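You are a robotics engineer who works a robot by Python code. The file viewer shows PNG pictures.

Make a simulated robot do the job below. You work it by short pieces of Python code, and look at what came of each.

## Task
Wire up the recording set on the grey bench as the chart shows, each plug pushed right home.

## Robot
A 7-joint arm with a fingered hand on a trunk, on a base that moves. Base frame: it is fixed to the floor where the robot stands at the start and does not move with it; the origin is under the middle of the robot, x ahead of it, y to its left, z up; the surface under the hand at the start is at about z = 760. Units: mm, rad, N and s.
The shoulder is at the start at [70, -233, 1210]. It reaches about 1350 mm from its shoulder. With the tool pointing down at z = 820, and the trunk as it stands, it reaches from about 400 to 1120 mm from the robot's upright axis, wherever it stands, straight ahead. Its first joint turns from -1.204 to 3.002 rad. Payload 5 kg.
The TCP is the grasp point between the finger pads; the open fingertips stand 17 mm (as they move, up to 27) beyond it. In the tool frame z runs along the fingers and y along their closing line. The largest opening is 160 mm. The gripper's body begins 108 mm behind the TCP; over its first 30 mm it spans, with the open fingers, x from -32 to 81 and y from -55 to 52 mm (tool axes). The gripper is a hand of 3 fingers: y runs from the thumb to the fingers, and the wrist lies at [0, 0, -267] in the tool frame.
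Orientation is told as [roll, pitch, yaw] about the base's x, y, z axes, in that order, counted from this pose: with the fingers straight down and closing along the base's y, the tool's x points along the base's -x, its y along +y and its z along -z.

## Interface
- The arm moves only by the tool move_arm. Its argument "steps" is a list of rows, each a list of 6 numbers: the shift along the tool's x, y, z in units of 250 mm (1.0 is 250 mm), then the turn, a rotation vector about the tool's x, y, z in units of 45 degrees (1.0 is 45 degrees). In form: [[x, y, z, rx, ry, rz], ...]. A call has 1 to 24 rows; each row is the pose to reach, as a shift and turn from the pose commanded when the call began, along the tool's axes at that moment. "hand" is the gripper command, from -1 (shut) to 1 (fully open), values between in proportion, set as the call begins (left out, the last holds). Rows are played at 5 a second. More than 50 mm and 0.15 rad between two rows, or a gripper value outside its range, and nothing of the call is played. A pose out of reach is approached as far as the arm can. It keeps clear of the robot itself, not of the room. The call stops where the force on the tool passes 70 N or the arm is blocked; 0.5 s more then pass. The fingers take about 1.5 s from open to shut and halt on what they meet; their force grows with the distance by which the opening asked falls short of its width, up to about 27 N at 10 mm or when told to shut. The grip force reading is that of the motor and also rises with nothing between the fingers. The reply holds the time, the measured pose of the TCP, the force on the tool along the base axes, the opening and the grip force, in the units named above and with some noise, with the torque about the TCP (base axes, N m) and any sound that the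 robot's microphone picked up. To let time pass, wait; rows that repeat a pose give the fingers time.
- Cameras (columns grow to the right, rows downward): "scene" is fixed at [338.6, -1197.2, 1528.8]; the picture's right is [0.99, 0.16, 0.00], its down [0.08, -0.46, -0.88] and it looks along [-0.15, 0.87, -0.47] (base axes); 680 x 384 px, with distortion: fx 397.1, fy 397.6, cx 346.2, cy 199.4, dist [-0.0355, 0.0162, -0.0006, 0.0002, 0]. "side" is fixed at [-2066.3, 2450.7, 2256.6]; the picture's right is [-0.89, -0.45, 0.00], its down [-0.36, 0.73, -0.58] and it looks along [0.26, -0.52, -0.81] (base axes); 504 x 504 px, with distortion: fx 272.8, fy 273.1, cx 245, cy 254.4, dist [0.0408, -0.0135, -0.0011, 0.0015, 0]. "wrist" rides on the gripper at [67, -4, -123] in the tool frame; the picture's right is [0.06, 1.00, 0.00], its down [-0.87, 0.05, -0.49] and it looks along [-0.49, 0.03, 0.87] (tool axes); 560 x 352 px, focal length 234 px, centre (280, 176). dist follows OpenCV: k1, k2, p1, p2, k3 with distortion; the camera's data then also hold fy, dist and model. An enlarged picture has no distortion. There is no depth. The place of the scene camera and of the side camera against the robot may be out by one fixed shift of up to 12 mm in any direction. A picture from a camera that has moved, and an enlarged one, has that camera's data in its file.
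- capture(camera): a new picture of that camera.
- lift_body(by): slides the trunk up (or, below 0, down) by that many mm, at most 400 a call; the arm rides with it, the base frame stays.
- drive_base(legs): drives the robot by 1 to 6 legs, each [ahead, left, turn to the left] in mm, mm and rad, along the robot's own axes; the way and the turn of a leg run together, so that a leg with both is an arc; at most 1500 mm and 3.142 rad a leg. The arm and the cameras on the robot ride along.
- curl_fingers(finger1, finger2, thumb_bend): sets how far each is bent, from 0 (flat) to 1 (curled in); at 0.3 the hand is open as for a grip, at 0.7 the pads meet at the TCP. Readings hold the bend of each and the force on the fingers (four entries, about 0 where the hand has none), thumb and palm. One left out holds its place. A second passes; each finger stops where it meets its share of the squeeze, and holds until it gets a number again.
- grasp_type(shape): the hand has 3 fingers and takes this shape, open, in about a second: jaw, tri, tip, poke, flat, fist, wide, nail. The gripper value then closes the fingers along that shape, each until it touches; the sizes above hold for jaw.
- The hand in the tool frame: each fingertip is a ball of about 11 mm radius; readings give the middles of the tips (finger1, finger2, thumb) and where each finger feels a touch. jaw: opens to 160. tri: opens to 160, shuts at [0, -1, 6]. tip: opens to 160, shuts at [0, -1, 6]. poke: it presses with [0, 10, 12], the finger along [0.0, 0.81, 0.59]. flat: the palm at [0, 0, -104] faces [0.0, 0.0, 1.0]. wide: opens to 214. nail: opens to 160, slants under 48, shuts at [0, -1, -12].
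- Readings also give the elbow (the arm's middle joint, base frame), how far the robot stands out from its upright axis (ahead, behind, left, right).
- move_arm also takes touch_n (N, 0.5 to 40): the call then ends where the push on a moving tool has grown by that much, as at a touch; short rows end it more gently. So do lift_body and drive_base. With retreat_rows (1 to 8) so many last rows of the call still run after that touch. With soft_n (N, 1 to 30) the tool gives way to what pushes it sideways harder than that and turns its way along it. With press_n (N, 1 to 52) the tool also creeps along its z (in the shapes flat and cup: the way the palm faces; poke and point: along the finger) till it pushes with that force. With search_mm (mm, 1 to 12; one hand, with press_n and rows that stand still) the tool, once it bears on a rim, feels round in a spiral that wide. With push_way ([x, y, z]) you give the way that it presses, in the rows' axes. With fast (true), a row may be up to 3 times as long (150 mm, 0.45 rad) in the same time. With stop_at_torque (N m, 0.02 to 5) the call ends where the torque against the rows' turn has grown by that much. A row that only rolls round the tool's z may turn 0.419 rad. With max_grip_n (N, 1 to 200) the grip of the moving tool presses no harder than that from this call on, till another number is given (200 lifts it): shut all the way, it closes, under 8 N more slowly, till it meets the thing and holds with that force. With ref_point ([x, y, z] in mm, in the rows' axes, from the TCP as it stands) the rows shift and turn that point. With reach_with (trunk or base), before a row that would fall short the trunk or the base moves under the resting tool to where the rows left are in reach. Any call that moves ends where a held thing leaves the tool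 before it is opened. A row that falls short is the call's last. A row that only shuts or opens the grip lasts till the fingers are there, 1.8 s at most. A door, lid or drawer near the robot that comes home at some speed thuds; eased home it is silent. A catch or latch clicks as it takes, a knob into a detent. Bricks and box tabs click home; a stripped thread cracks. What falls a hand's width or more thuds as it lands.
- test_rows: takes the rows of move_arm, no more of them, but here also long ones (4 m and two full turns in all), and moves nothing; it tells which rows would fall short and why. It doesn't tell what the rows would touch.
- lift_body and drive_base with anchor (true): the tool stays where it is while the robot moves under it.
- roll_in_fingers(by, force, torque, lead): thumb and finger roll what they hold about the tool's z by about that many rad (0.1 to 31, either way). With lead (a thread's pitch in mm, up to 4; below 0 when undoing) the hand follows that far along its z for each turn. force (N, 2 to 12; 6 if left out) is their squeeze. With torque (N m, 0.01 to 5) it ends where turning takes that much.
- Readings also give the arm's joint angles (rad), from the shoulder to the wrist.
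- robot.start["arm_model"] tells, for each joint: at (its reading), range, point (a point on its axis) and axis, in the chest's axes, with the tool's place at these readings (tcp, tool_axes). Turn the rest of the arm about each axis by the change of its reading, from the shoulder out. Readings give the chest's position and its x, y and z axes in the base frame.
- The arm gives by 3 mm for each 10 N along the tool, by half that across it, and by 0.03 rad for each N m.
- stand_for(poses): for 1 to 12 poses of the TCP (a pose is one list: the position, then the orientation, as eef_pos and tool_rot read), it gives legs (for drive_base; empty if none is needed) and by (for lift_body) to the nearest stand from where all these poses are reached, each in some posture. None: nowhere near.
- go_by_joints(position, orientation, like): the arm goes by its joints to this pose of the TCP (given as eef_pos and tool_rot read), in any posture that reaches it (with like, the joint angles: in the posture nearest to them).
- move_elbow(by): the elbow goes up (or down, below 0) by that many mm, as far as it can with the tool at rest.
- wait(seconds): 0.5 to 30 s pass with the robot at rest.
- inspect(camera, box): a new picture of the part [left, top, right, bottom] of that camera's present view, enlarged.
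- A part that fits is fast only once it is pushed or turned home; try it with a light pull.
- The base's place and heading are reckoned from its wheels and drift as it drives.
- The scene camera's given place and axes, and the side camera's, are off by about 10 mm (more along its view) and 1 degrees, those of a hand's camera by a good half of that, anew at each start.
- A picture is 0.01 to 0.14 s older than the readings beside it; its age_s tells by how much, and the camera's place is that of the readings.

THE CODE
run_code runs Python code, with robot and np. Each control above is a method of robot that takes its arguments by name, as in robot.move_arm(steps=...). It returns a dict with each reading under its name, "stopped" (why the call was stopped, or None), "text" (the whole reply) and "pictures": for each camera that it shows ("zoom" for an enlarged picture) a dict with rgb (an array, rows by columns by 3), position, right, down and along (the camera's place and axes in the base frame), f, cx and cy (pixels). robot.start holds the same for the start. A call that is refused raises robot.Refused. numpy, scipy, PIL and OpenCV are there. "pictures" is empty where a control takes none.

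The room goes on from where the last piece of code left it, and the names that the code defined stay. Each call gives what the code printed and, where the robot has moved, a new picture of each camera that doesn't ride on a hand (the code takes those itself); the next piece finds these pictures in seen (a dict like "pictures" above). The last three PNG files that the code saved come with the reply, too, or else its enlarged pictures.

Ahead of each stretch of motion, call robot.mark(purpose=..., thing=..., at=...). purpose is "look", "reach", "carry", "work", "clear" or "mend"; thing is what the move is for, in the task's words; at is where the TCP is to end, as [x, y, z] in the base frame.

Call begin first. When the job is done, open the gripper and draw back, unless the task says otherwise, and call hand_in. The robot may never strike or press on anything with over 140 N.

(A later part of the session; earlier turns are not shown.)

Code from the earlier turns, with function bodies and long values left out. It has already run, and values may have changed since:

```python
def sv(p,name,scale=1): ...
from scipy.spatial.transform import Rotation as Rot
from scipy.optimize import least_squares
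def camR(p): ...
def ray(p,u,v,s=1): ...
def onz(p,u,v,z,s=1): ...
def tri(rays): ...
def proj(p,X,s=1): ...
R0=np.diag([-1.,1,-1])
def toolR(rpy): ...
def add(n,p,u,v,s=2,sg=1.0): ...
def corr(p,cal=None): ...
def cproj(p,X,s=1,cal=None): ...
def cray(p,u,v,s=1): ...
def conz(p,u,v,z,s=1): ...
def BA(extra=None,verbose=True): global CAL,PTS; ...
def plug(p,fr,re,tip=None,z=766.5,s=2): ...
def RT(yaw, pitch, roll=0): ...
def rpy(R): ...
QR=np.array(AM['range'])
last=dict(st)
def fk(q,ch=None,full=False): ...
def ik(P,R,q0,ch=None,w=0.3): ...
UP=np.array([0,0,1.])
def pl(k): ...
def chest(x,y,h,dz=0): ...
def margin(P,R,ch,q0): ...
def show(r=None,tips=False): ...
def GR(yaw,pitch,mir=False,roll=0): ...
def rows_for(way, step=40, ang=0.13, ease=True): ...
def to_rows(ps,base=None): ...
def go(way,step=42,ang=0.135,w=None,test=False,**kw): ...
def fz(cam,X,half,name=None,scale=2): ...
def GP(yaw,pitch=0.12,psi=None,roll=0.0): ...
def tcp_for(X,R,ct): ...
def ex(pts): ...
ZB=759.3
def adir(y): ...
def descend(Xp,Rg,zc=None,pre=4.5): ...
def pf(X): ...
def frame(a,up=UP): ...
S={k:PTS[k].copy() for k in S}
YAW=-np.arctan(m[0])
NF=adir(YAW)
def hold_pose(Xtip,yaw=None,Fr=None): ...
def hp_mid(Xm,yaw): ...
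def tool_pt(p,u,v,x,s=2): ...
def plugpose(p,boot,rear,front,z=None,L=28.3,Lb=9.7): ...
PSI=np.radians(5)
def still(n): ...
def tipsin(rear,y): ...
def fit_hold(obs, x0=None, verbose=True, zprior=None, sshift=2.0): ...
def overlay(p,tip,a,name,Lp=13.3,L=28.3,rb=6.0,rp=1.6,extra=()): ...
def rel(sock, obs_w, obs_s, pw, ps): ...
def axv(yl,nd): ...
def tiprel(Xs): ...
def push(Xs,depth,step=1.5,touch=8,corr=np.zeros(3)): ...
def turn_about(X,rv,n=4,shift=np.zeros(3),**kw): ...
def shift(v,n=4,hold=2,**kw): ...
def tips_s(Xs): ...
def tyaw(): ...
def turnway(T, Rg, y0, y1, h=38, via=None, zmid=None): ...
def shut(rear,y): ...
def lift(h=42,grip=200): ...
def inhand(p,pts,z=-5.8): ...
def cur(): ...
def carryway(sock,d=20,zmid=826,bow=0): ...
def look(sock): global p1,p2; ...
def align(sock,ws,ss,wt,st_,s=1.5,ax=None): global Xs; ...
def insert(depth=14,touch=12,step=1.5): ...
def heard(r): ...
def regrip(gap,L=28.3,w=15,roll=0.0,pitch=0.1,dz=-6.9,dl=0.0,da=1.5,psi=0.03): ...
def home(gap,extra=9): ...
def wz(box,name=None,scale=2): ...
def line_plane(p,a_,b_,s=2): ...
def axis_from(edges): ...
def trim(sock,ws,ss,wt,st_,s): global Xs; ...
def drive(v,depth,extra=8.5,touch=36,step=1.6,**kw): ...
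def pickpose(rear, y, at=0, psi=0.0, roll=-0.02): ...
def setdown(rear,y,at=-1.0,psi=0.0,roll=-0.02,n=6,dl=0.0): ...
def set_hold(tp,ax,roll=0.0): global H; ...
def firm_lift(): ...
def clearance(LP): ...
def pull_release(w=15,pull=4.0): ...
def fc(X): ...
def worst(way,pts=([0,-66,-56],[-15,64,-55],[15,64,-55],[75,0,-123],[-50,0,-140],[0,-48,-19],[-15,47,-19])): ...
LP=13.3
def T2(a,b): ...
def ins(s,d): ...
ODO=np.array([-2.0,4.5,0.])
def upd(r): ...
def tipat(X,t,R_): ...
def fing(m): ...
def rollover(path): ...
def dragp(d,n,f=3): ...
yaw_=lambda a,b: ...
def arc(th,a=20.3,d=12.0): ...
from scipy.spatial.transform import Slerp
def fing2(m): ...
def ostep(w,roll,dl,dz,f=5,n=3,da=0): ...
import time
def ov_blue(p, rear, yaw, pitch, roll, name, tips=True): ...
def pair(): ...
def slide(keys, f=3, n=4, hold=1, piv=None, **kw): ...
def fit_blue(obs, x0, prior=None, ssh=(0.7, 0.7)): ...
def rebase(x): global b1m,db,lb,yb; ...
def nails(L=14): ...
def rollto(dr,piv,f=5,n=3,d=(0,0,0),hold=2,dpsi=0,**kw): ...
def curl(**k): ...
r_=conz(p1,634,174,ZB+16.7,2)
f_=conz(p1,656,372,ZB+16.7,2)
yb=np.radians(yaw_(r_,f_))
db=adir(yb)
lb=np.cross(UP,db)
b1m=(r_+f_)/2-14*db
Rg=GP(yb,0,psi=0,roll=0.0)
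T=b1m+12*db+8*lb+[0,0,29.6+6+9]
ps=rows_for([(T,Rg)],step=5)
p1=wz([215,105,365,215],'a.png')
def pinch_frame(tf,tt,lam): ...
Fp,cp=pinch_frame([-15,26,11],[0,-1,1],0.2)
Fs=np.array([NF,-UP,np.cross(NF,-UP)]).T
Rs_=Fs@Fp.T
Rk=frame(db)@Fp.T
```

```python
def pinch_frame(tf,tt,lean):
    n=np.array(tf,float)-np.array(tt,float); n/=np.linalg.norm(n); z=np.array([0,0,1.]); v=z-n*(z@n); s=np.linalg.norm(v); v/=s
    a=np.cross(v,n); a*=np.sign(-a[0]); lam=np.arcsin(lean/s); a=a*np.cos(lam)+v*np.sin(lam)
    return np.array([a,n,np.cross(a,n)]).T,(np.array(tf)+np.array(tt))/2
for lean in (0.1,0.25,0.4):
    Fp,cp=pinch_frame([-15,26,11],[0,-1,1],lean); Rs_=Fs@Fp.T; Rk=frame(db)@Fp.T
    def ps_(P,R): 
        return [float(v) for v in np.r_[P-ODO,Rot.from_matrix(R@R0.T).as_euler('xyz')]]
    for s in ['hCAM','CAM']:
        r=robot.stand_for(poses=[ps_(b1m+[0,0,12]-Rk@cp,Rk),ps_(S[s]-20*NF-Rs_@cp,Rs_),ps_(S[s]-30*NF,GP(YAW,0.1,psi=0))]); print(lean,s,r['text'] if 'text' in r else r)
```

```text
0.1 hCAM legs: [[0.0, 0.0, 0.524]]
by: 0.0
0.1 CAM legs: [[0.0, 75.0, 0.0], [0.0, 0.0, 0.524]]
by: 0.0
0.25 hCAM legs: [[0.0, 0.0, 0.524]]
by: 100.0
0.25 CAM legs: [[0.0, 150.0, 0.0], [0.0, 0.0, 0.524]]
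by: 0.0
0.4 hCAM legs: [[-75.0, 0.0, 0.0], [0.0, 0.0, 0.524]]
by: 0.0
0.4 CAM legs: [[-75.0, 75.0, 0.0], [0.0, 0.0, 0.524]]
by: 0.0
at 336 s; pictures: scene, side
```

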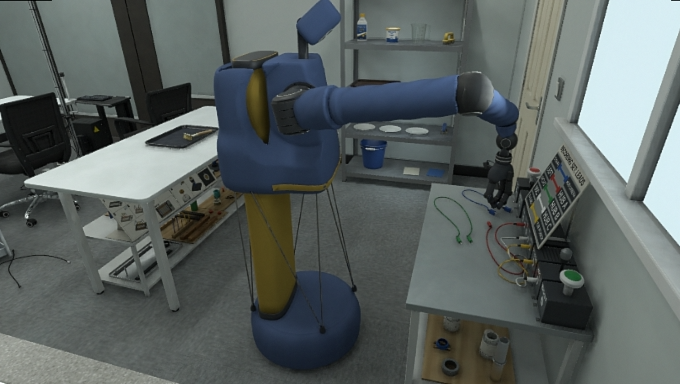

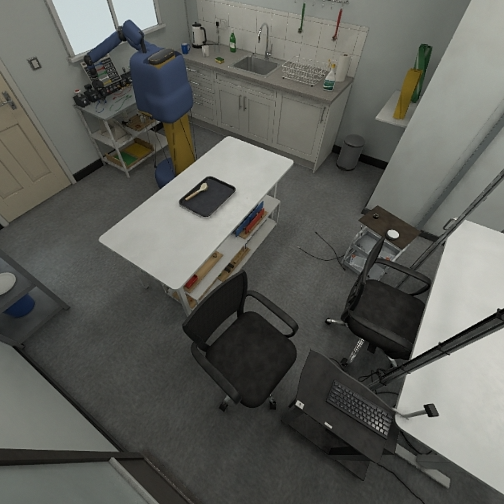

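```python
Fp,cp=pinch_frame([-15,26,11],[0,-1,1],0.27); Rs_=Fs@Fp.T; Rk=frame(db)@Fp.T
print(Fp)
poses=[(b1m+[0,0,12]-Rk@cp,Rk)]
Rmid=Slerp([0,1],Rot.from_matrix([Rk,Rs_]))(0.5).as_matrix()
poses+=[(np.array([745,230,830.]),Rmid),(S['hCAM']-20*NF-Rs_@cp,Rs_),(S['CAM']-20*NF-Rs_@cp,Rs_)]
q0=np.array(last['joint angles']); res=[]
for (x_,y_,h_,dz) in [(-96,291,0,0),(-96,291,0,150),(-96,291,0.52,0),(-96,440,0.52,0),(-96,440,0.3,0),(-96,500,0,0),(-96,600,0,0),(-96,600,0,150),(-96,500,0,200),(-150,450,0.4,0),(-150,450,0.4,120),(-96,440,0.7,0),(-96,360,0.8,0),(-200,360,0.5,0),(0,450,0.5,0),(-96,450,0.5,-150),(-96,700,0,0)]:
    ch=chest(x_,y_,h_,dz); q=q0.copy(); ms=[]
    for P_,R_ in poses:
        m,q,e=margin(P_,R_,ch,q); ms.append(round(m,2) if e<2 else -round(e))
    print((x_,y_,h_,dz),ms,q)
ps=robot.capture(camera='side')['pictures']['side']; ps['cam']='side'
p3=fz('side',np.array([0,800,300.]),70,'c.png')
```

```text
[[-0.8  -0.46 -0.39]
 [-0.54  0.83  0.12]
 [ 0.27  0.31 -0.91]]
(-96, 291, 0, 0) [np.float64(0.41), np.float64(0.12), np.float64(-0.28), -13] [ 1.33 -0.6  -2.81  0.24 -1.89  0.04  0.08]
(-96, 291, 0, 150) [np.float64(0.45), np.float64(0.11), np.float64(-0.32), -47] [ 1.14 -0.58 -2.83  0.16 -1.76 -0.04  0.17]
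(-96, 291, 0.52, 0) [np.float64(0.27), np.float64(0.03), np.float64(-0.24), np.float64(-0.29)] [ 1.69 -0.   -2.82  1.16 -1.75  0.34  0.62]
(-96, 440, 0.52, 0) [np.float64(0.26), np.float64(-0.03), np.float64(-0.23), np.float64(-0.24)] [ 1.76  0.24 -2.79  1.43 -1.7   0.15  0.78]
(-96, 440, 0.3, 0) [np.float64(0.34), np.float64(0.06), np.float64(-0.21), np.float64(-0.24)] [ 1.71 -0.04 -2.78  1.25 -1.7   0.19  0.65]
(-96, 500, 0, 0) [np.float64(0.43), np.float64(0.12), np.float64(-0.18), np.float64(-0.23)] [ 1.66 -0.3  -2.76  1.04 -1.7   0.11  0.49]
(-96, 600, 0, 0) [np.float64(0.45), np.float64(0.11), np.float64(-0.16), np.float64(-0.19)] [ 1.7  -0.15 -2.73  1.18 -1.66 -0.    0.55]
(-96, 600, 0, 150) [np.float64(0.59), np.float64(0.15), np.float64(-0.15), np.float64(-0.2)] [ 1.41 -0.16 -2.69  0.85 -1.66 -0.15  0.49]
(-96, 500, 0, 200) [np.float64(0.58), np.float64(0.15), np.float64(-0.18), np.float64(-0.17)] [ 1.06 -0.38 -2.15 -0.06 -1.63 -0.79  0.02]
(-150, 450, 0.4, 0) [np.float64(0.34), np.float64(0.03), np.float64(-0.22), np.float64(-0.24)] [ 1.69  0.1  -2.77  1.16 -1.71  0.12  0.57]
(-150, 450, 0.4, 120) [np.float64(0.49), np.float64(0.08), np.float64(-0.19), np.float64(-0.23)] [ 1.47  0.09 -2.73  0.91 -1.7   0.05  0.55]
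(-96, 440, 0.7, 0) [np.float64(0.24), np.float64(-0.13), np.float64(-0.27), np.float64(-0.25)] [ 1.8   0.48 -2.8   1.54 -1.72  0.1   0.86]
(-96, 360, 0.8, 0) [np.float64(0.22), np.float64(0.22), np.float64(-0.1), np.float64(-0.19)] [-1.32  2.75  0.18  1.53 -1.6   0.29  0.86]
(-200, 360, 0.5, 0) [np.float64(0.34), np.float64(0.02), np.float64(-0.24), np.float64(-0.29)] [ 1.59  0.09 -2.79  0.86 -1.76  0.16  0.39]
(0, 450, 0.5, 0) [np.float64(0.1), np.float64(-0.04), np.float64(-0.23), np.float64(-0.21)] [ 1.81  0.2  -2.78  1.69 -1.68  0.21  1.  ]
(-96, 450, 0.5, -150) [np.float64(0.08), np.float64(-0.09), np.float64(-0.28), np.float64(-0.27)] [ 2.    0.22 -2.83  1.58 -1.73  0.21  0.69]
(-96, 700, 0, 0) [np.float64(0.48), np.float64(0.11), np.float64(-0.14), np.float64(-0.17)] [ 1.71  0.01 -2.7   1.25 -1.63 -0.13  0.55]
at 336 s; pictures: c.png
```

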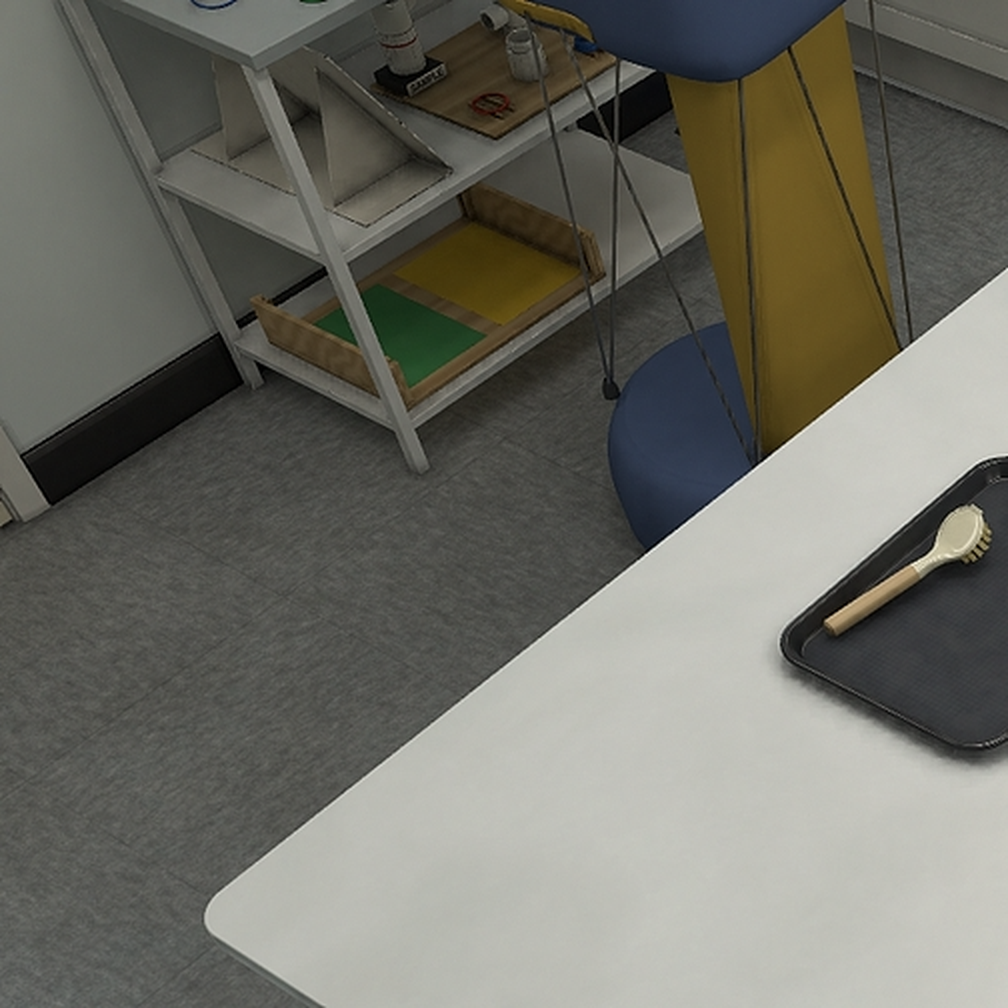

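```python
def postures(P,R,ch,n=14,seed=0):
    rg=np.random.default_rng(seed); out=[]
    for i in range(n):
        q0=QR[:,0]+(QR[:,1]-QR[:,0])*rg.uniform(0.15,0.85,7)
        if i==0: q0=np.array(last['joint angles'])
        def f(q):
            p,r=fk(q,ch); mm=np.minimum(q-QR[:,0],QR[:,1]-q)
            return np.concatenate([p-P,300*Rot.from_matrix(r@R.T).as_rotvec(),2*np.exp(-mm/0.2)])
        s=least_squares(f,q0,bounds=(QR[:,0],QR[:,1]),max_nfev=40); q=s.x
        if np.linalg.norm(s.fun[:6])<2 and not any(np.abs(q-o).max()<0.25 for o in out): out.append(q)
    return out
t0=time.time()
for st in [(-96,291,0,0),(-96,600,0,0),(-96,440,0.52,0),(-96,850,0,0)]:
    ch=chest(*st); print(st)
    for q in postures(*poses[3],ch):
        print('   ',q,'margin %.2f'%np.minimum(q-QR[:,0],QR[:,1]-q).min(),'elbow',fk(q,ch,True)[2][3])
print(time.time()-t0)
```

```text
(-96, 291, 0, 0)
(-96, 600, 0, 0)
(-96, 440, 0.52, 0)
    [ 1.72 -0.4   2.55  1.6  -0.6   0.75  1.2 ] margin 0.00 elbow [ 439.24  709.35 1259.38]
    [ 0.77 -0.4   0.68  1.48  1.43  0.38  2.21] margin 0.00 elbow [322.53 639.32 853.4 ]
(-96, 850, 0, 0)
    [ 0.68 -0.26  0.35  1.35  1.29 -0.02  2.14] margin 0.14 elbow [351.23 747.95 809.36]
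    [ 1.69 -0.4   2.55  1.46 -0.66  0.36  0.95] margin 0.00 elbow [ 503.44  817.85 1245.15]
5.683534383773804
at 336 s; pictures: none, as the robot has not moved
```

```python
def track(poses,ch,q0,nsub=4):
    q=q0.copy(); ms=[]; Pp,Rp=poses[0]
    for k,(P_,R_) in enumerate(poses):
        sl=Slerp([0,1],Rot.from_matrix([Rp,R_]))
        for s in ([1] if k==0 else np.arange(1,nsub+1)/nsub):
            Pt,Rt=Pp+(P_-Pp)*s,sl(s).as_matrix(); qp=q.copy()
            def f(q):
                p,r=fk(q,ch); mm=np.minimum(q-QR[:,0],QR[:,1]-q)
                return np.concatenate([p-Pt,300*Rot.from_matrix(r@Rt.T).as_rotvec(),2*np.exp(-mm/0.2),0.5*(q-qp)])
            so=least_squares(f,np.clip(q,QR[:,0]+1e-3,QR[:,1]-1e-3),bounds=(QR[:,0],QR[:,1]),max_nfev=25); q=so.x; e=np.linalg.norm(so.fun[:6])
        ms.append(float(round(np.minimum(q-QR[:,0],QR[:,1]-q).min(),2)) if e<2 else -float(round(e))); Pp,Rp=P_,R_
    return ms,q
t0=time.time(); q0=np.array(last['joint angles'])
for st in [(-96,950,0,0),(-96,1100,0,0),(100,1100,0,0),(100,1100,-0.5,0),(100,1250,-0.5,0),(250,1200,-0.8,0),(100,1100,0,150),(0,1000,-0.4,150),(250,1100,-0.5,150),(400,1300,-1.0,0)]:
    ch=chest(*st); ms,q=track(poses,ch,q0); print(st,ms,q,'elbow',fk(q,ch,True)[2][3])
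print(time.time()-t0)
```

```text
(-96, 950, 0, 0) [0.54, 0.17, 0.0, -31.0] [ 1.73  0.46 -2.57  1.26 -1.47 -0.54  0.28] elbow [ 490.04  488.31 1260.78]
(-96, 1100, 0, 0) [0.53, 0.27, 0.28, 0.33] [ 0.93  0.88 -0.95  1.23 -0.97 -1.67 -1.05] elbow [ 298.4   454.18 1001.96]
(100, 1100, 0, 0) [0.52, 0.13, 0.0, -48.0] [ 1.85  0.93 -2.57  1.66 -1.47 -0.9   0.26] elbow [ 519.67  428.29 1278.56]
(100, 1100, -0.5, 0) [0.5, 0.3, 0.14, 0.0] [ 1.72  0.15 -2.54  1.36 -1.47 -0.68  0.3 ] elbow [ 511.13  537.01 1267.57]
(100, 1250, -0.5, 0) [0.47, 0.4, 0.54, 0.52] [ 1.29  0.63 -1.56  1.24 -0.95 -1.4  -0.93] elbow [ 311.31  526.67 1081.68]
(250, 1200, -0.8, 0) [0.58, 0.4, 0.52, 0.42] [ 1.19  0.5  -1.46  1.5  -0.92 -1.58 -1.06] elbow [ 296.24  477.77 1026.38]
(100, 1100, 0, 150) [0.54, 0.37, 0.2, -11.0] [ 1.53  0.74 -2.57  1.43 -1.47 -0.85  0.48] elbow [ 601.11  503.23 1315.84]
(0, 1000, -0.4, 150) [0.51, 0.33, 0.2, 0.3] [ 1.02  0.39 -1.37  1.12 -0.86 -1.71 -0.94] elbow [ 331.08  412.5  1089.32]
(250, 1100, -0.5, 150) [0.49, 0.38, 0.13, 0.26] [ 0.96  0.77 -1.52  1.65 -0.5  -1.75 -1.16] elbow [ 339.33  371.51 1116.63]
(400, 1300, -1.0, 0) [0.49, 0.51, 0.49, 0.66] [ 1.4   0.52 -1.82  1.54 -0.59 -1.34 -1.18] elbow [ 304.7   559.71 1118.75]
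9.116748571395874
at 336 s; pictures: none, as the robot has not moved
```

```python
p2=fz('scene',np.array([582,50,765.]),22,'b.png'); p3=fz('scene',np.array([660,-30,770.]),105,'c.png')
print(ODO,LP,PSI)
```

```text
[-2.   4.5  0. ] 13.3 0.08726646259971647
at 336 s; pictures: b.png, c.png
```

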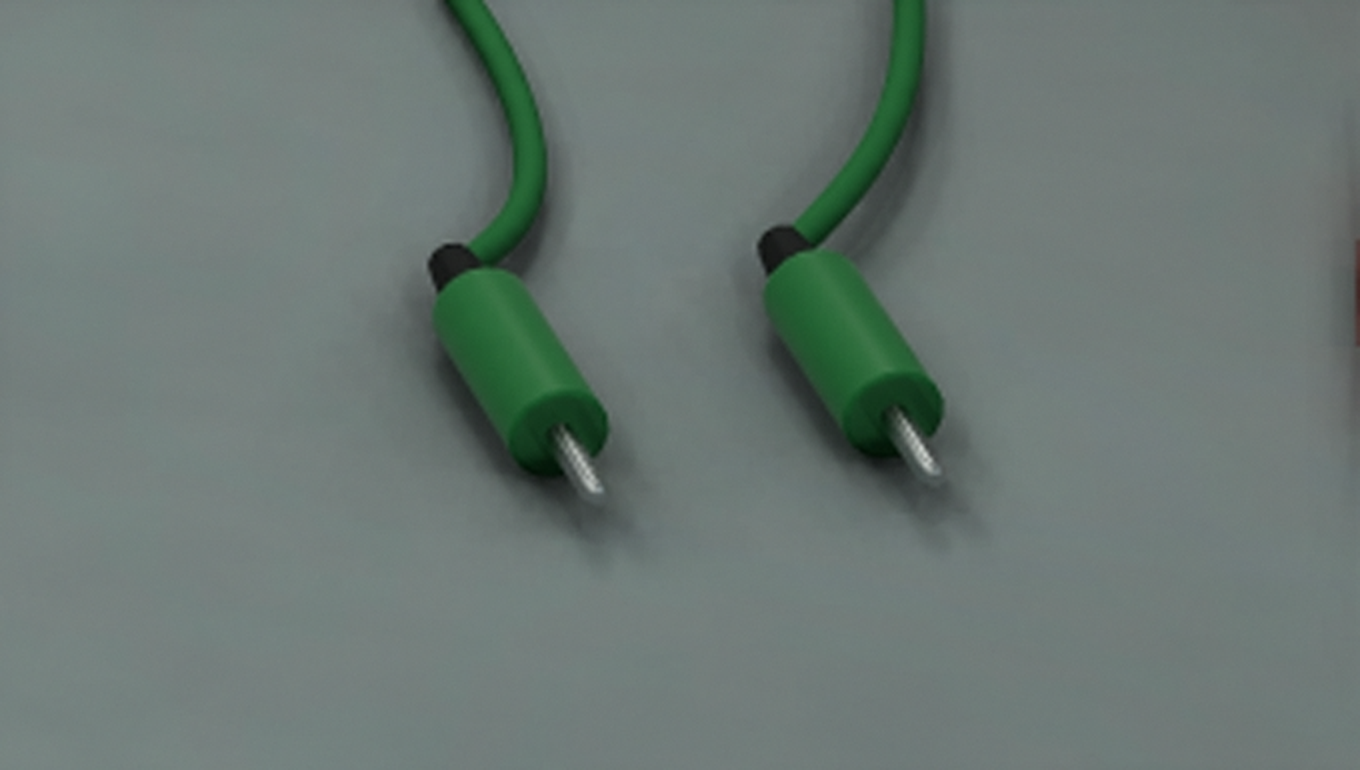

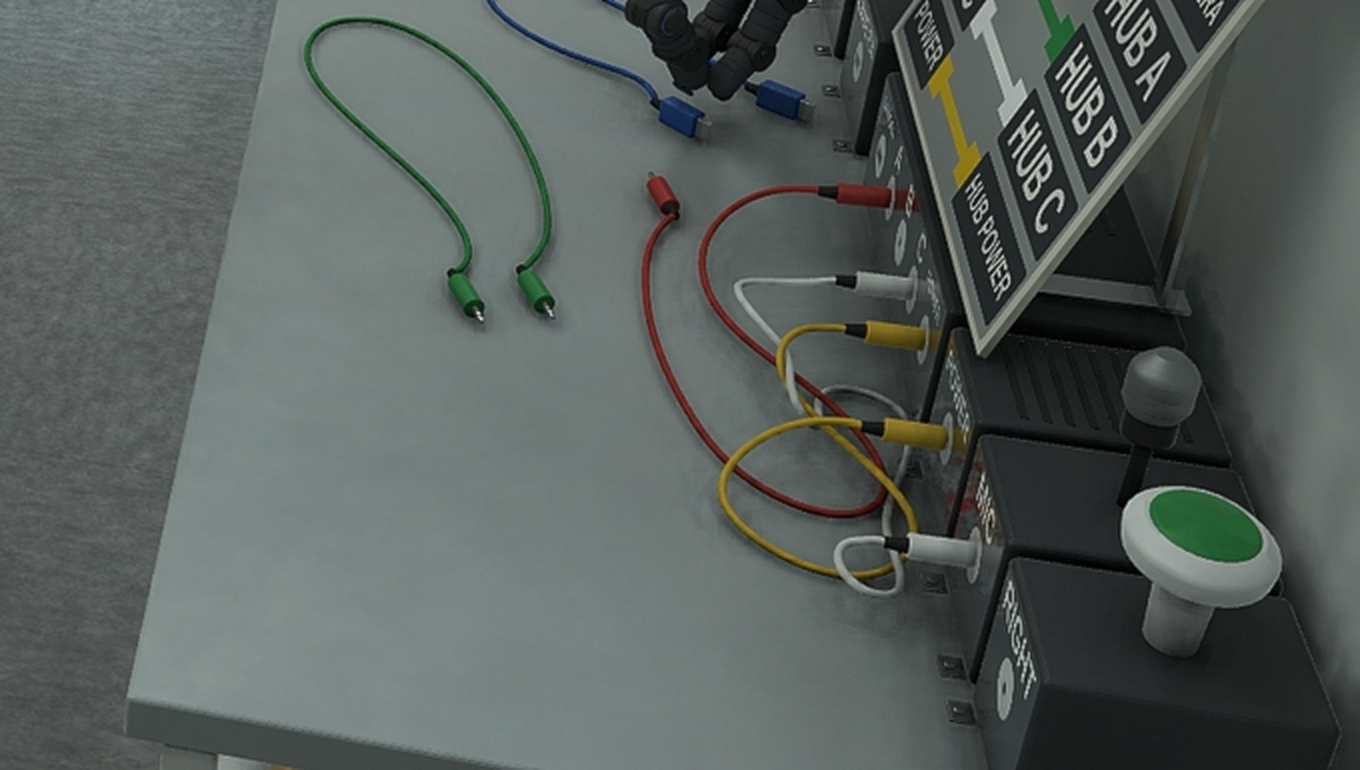

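```python
g1r,g1y=plugpose(p2,(452,264),(481,310),(557,432)); g2r,g2y=plugpose(p2,(781,246),(812,292),(892,414))
g1r=g1r-[3,0,0]; g2r=g2r-[3,0,0]
T,Rg=pickpose(g1r,g1y,-1.5,0,0.09)
robot.mark(purpose='reach',thing='green plug',at=list(T))
P,R=cur()
way=[(P+[-15,-15,28],R),(T+[10,25,62],Rg)]
go(way+[(T,Rg)],test=True)
go(way,w=60,max_grip_n=200)
upd(robot.grasp_type(shape='nail')); show()
go([(T+[0,0,26],Rg)],step=7,w=20)
p1=wz([200,100,370,230],'a.png')
```

```text
rear [557.06  64.23 765.3 ] yaw -76.6 boot 10.2 body 26.5
rear [596.42  73.9  765.3 ] yaw -77.0 boot 10.3 body 26.6
8 every row is in reach
fingertips at the last pose, as now bent (base frame): [[559.0, 77.0, 756.0], [565.0, 48.0, 756.0], [550.0, 60.0, 757.0]]
t 337.9 pos [565.7, 86.1, 824.3] rot [0.096, 0.005, -1.329] F [0.4, 0.4, 0.6] T [0.01, 0.02, 0.0] w 59.5 grip 0.0 stop None
   q [1.868, 0.761, -2.021, 2.129, -1.21, -0.033, 2.663] tips [[14.4, 39.6, 5.4], [-13.9, 40.5, 5.4], [-0.3, -42.0, 4.3]] ff [0.1, 0.0, 0.1, 0.1, 0.1, 0.0]
t 338.8 pos [566.0, 86.1, 824.1] rot [0.091, 0.003, -1.333] F [0.1, -0.1, -0.4] T [-0.01, 0.02, -0.03] w 159.0 grip 0.1 stop None
   q [1.869, 0.757, -2.021, 2.126, -1.211, -0.03, 2.663] tips [[15.4, 88.5, 6.8], [-15.2, 88.3, 6.7], [0.7, -89.7, 6.0]] ff [0.0, 0.1, 0.0, 0.0, 0.0, 0.1]
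t 340.7 pos [556.3, 62.1, 784.4] rot [0.088, -0.006, -1.341] F [0.3, 0.1, 0.0] T [-0.02, 0.02, 0.04] w 46.9 grip 0.1 stop None
   q [1.819, 0.792, -2.059, 2.122, -1.18, -0.096, 2.627] tips [[15.2, 27.0, -11.2], [-14.7, 27.1, -10.8], [0.3, -41.1, -3.7]] ff [0.0, 0.1, 0.1, 0.0, 0.0, 0.0]
at 341 s; pictures: scene, side, a.png
```

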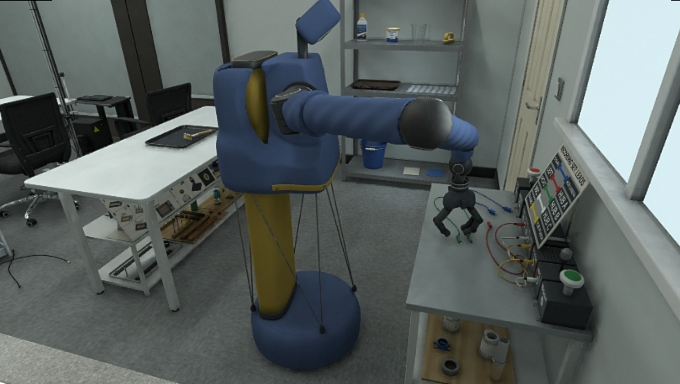

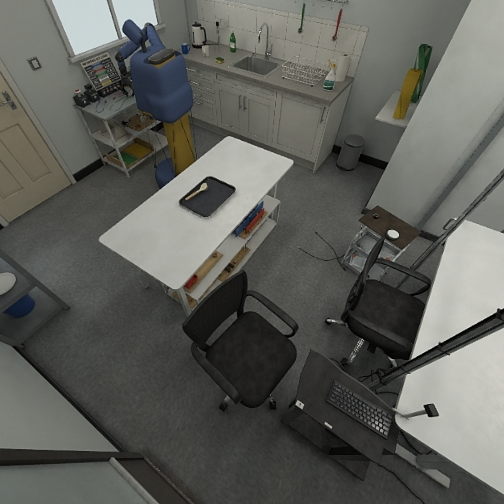

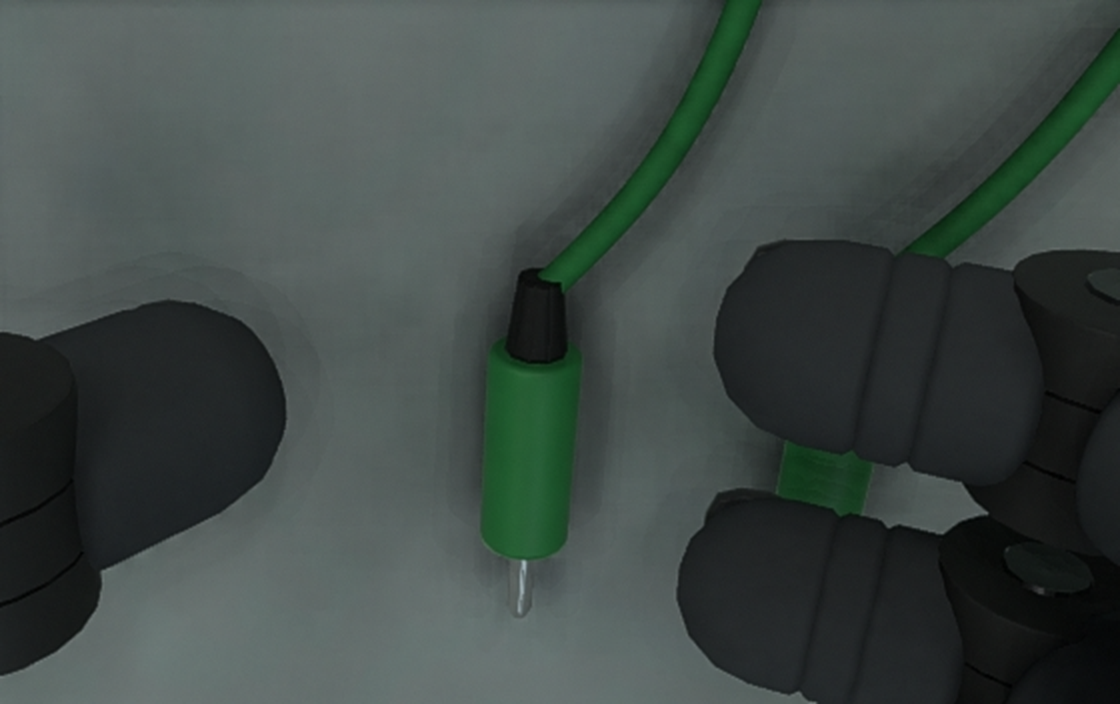

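```python
rear,y=plugpose(p1,(541,279),(535,357),(524,540))
setdown(rear,y,at=-1.5,roll=0.095,dl=-1.5,n=5)
p1=wz([200,110,370,240],'a.png'); p2=fz('scene',np.array([575,55,772.]),24,'b.png')
```

```text
rear [556.87  62.22 765.3 ] yaw -76.3 boot 10.7 body 28.1
t 342.0 pos [558.8, 58.5, 763.0] rot [0.097, 0.005, -1.332] F [0.8, -0.4, -0.9] T [0.01, 0.01, -0.01] w 19.7 grip 0.1 stop None
   q [1.782, 0.803, -2.065, 2.11, -1.152, -0.129, 2.592] tips [[14.4, 19.9, -12.1], [-14.7, 20.3, -11.5], [0.0, -21.0, -12.9]] ff [0.1, 0.1, 0.0, 0.0, 0.0, 0.1]
t 343.1 pos [558.5, 58.6, 760.7] rot [0.099, 0.006, -1.331] F [0.2, -1.2, 2.4] T [-0.03, -0.05, -0.02] w 19.3 grip 0.1 stop None
   q [1.778, 0.803, -2.065, 2.11, -1.15, -0.134, 2.59] tips [[14.4, 19.9, -12.1], [-14.7, 20.3, -11.5], [0.0, -21.0, -12.9]] ff [0.0, 1.4, 0.0, 0.1, 1.2, 0.0]
tips (along,left,height) [array([-14.84,  18.61,  15.04]), array([14.25, 19.09, 14.31]), array([ -0.43, -22.15,  11.71])] touch [None, array([15.42, 37.82, 11.94]), array([  0.21, -21.97,   0.77])]
at 343 s; pictures: scene, side, a.png, b.png
```

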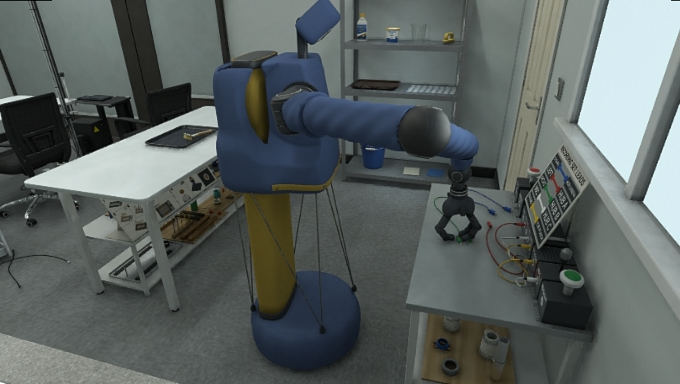

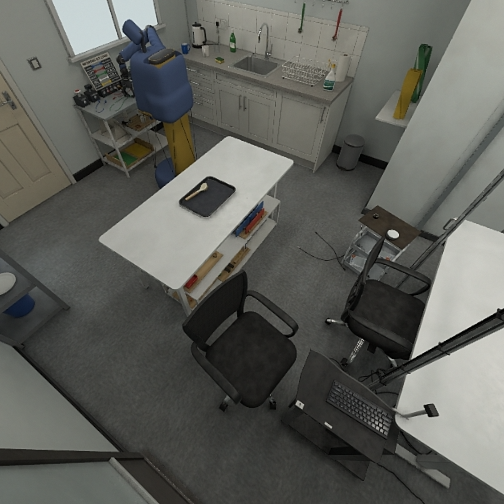

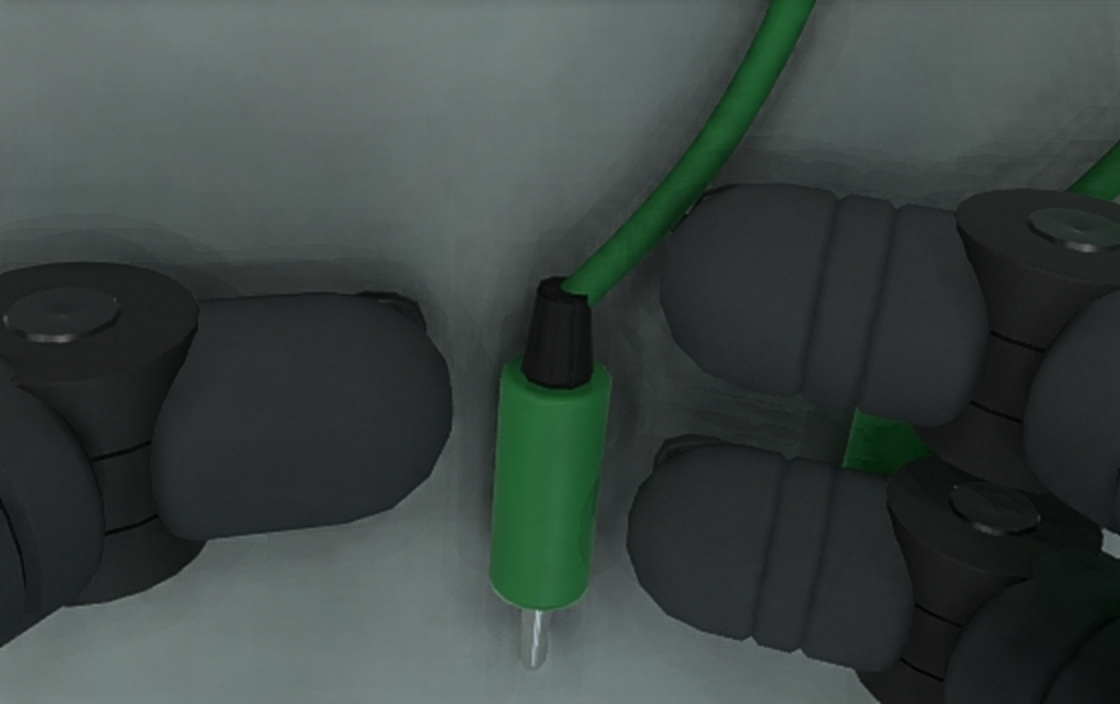

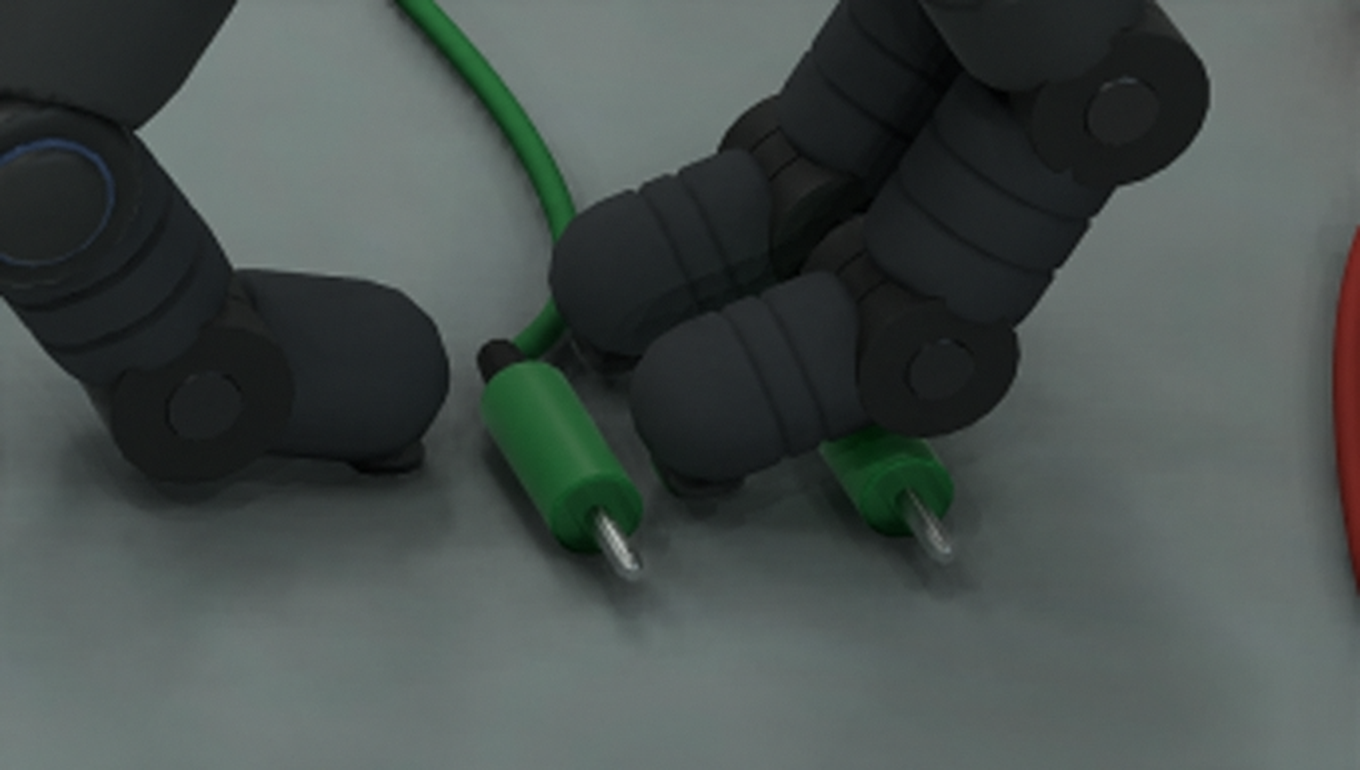

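```python
lg=np.cross(UP,adir(y)); P,R=cur()
rear2=rear-22*lg
Ta,Ra=pickpose(rear-9*lg,y,-1.5,0,0.1); Tb,Rb=pickpose(rear-19*lg,y,-1.5,0,0.06); Tc,Rc=pickpose(rear2,y,-1.5,0,-0.045)
go([(P+[0,0,1.6]-1.5*lg,R),(Ta+[0,0,2.0],Ra),(Tb+[0,0,1.6],Rb),(Tc+[0,0,1.6],Rc)],step=5,ang=0.06,w=15.5)
upd(robot.move_arm(steps=still(3),press_n=3,push_way=[float(v) for v in cur()[1].T@-UP])); show(); tipsin(rear2,y)
p1=wz([200,110,370,240],'a.png'); p2=fz('scene',np.array([560,52,772.]),24,'b.png')
```

```text
t 344.8 pos [538.2, 55.6, 760.9] rot [-0.045, -0.005, -1.331] F [1.7, 0.4, 3.3] T [0.03, 0.02, 0.02] w 14.5 grip 0.1 stop None
   q [1.778, 0.763, -2.061, 2.068, -1.225, 0.002, 2.597] tips [[15.3, 17.5, -11.1], [-15.0, 17.5, -12.2], [0.0, -19.1, -12.9]] ff [0.0, 0.1, 0.1, 0.0, 0.0, 0.0]
t 345.5 pos [537.8, 55.6, 760.9] rot [-0.044, -0.001, -1.331] F [1.4, 0.2, 2.4] T [0.04, 0.0, -0.03] w 15.5 grip 0.1 stop None
   q [1.778, 0.764, -2.059, 2.068, -1.225, 0.003, 2.595] tips [[15.3, 17.5, -11.1], [-15.0, 17.5, -12.2], [0.5, -20.0, -12.4]] ff [0.0, 0.0, 0.0, 0.1, 0.0, 0.0]
tips (along,left,height) [array([-17.95,  18.87,  11.57]), array([12.35, 18.92, 12.68]), array([ -3.15, -18.53,  14.57])] touch []
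at 346 s; pictures: scene, side, a.png, b.png
```

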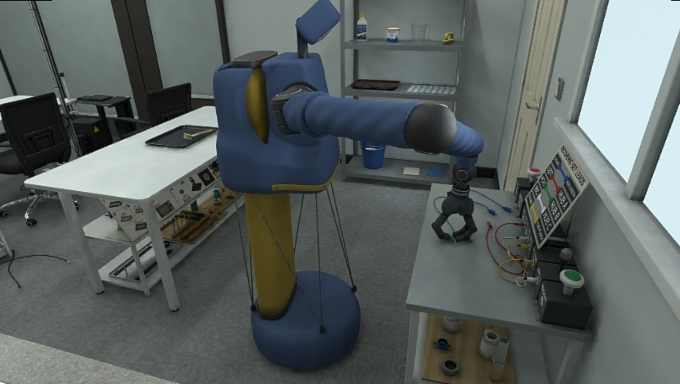

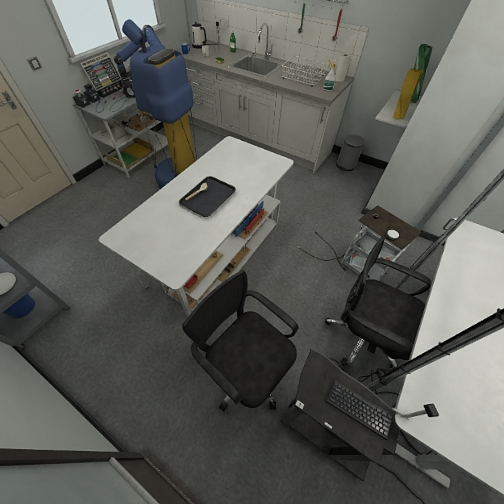

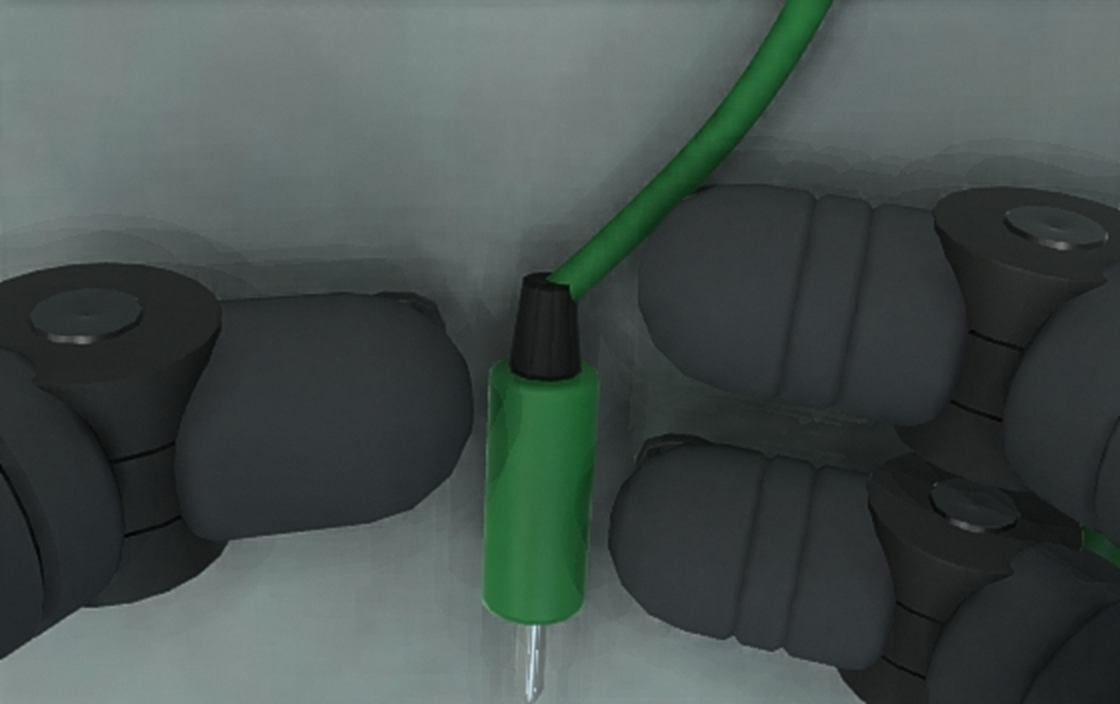

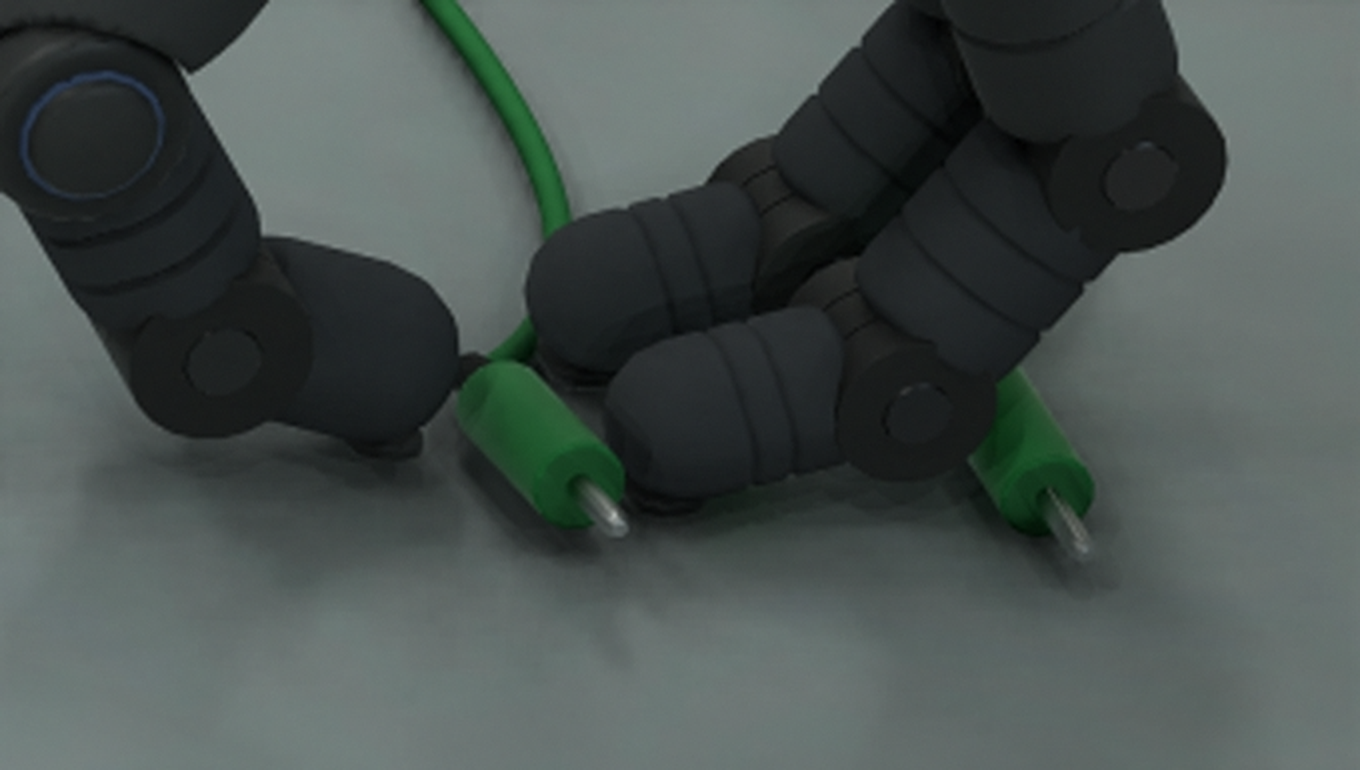

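```python
shut(rear2,y)
p2=fz('scene',np.array([560,52,772.]),24,'c.png')
robot.mark(purpose='carry',thing='green plug',at=list(S['RIGHT']-46*NF))
firm_lift()
p1=wz([200,110,370,240],'a.png'); p2=fz('scene',cur()[0]+[5,-15,5],20,'b.png')
```

```text
t 347.2 pos [536.9, 54.6, 759.7] rot [-0.047, -0.004, -1.33] F [-0.6, 0.1, 1.9] T [-0.01, 0.01, 0.02] w 4.6 grip 5.1 stop None
   q [1.777, 0.763, -2.061, 2.068, -1.225, 0.003, 2.597] tips [[13.8, 6.2, -11.4], [-14.7, 14.4, -12.1], [0.2, -16.8, -13.9]] ff [0.1, 2.3, 0.1, 0.1, 4.7, 0.0]
tips (along,left,height) [array([-16.08,   7.25,  11.65]), array([12.4 , 15.52, 12.05]), array([ -2.45, -15.58,  15.28])] touch [None, array([16.03,  6.96,  8.66]), array([ 1.05, -8.06,  9.03])]
t 348.9 pos [538.5, 54.3, 771.4] rot [-0.045, -0.002, -1.332] F [0.3, 0.1, -0.1] T [-0.03, 0.03, 0.0] w 0.0 grip 10.9 stop None
   q [1.791, 0.768, -2.051, 2.075, -1.239, 0.017, 2.601] tips [[15.3, 4.0, -12.2], [-15.0, 12.2, -12.3], [0.0, -15.8, -12.8]] ff [0.0, 8.7, 0.0, 0.1, 16.9, 0.0]
[None, [-17.5, 5.3, -6.5], [-3.9, -8.2, -4.0]]
at 349 s; pictures: scene, side, c.png, a.png, b.png
```

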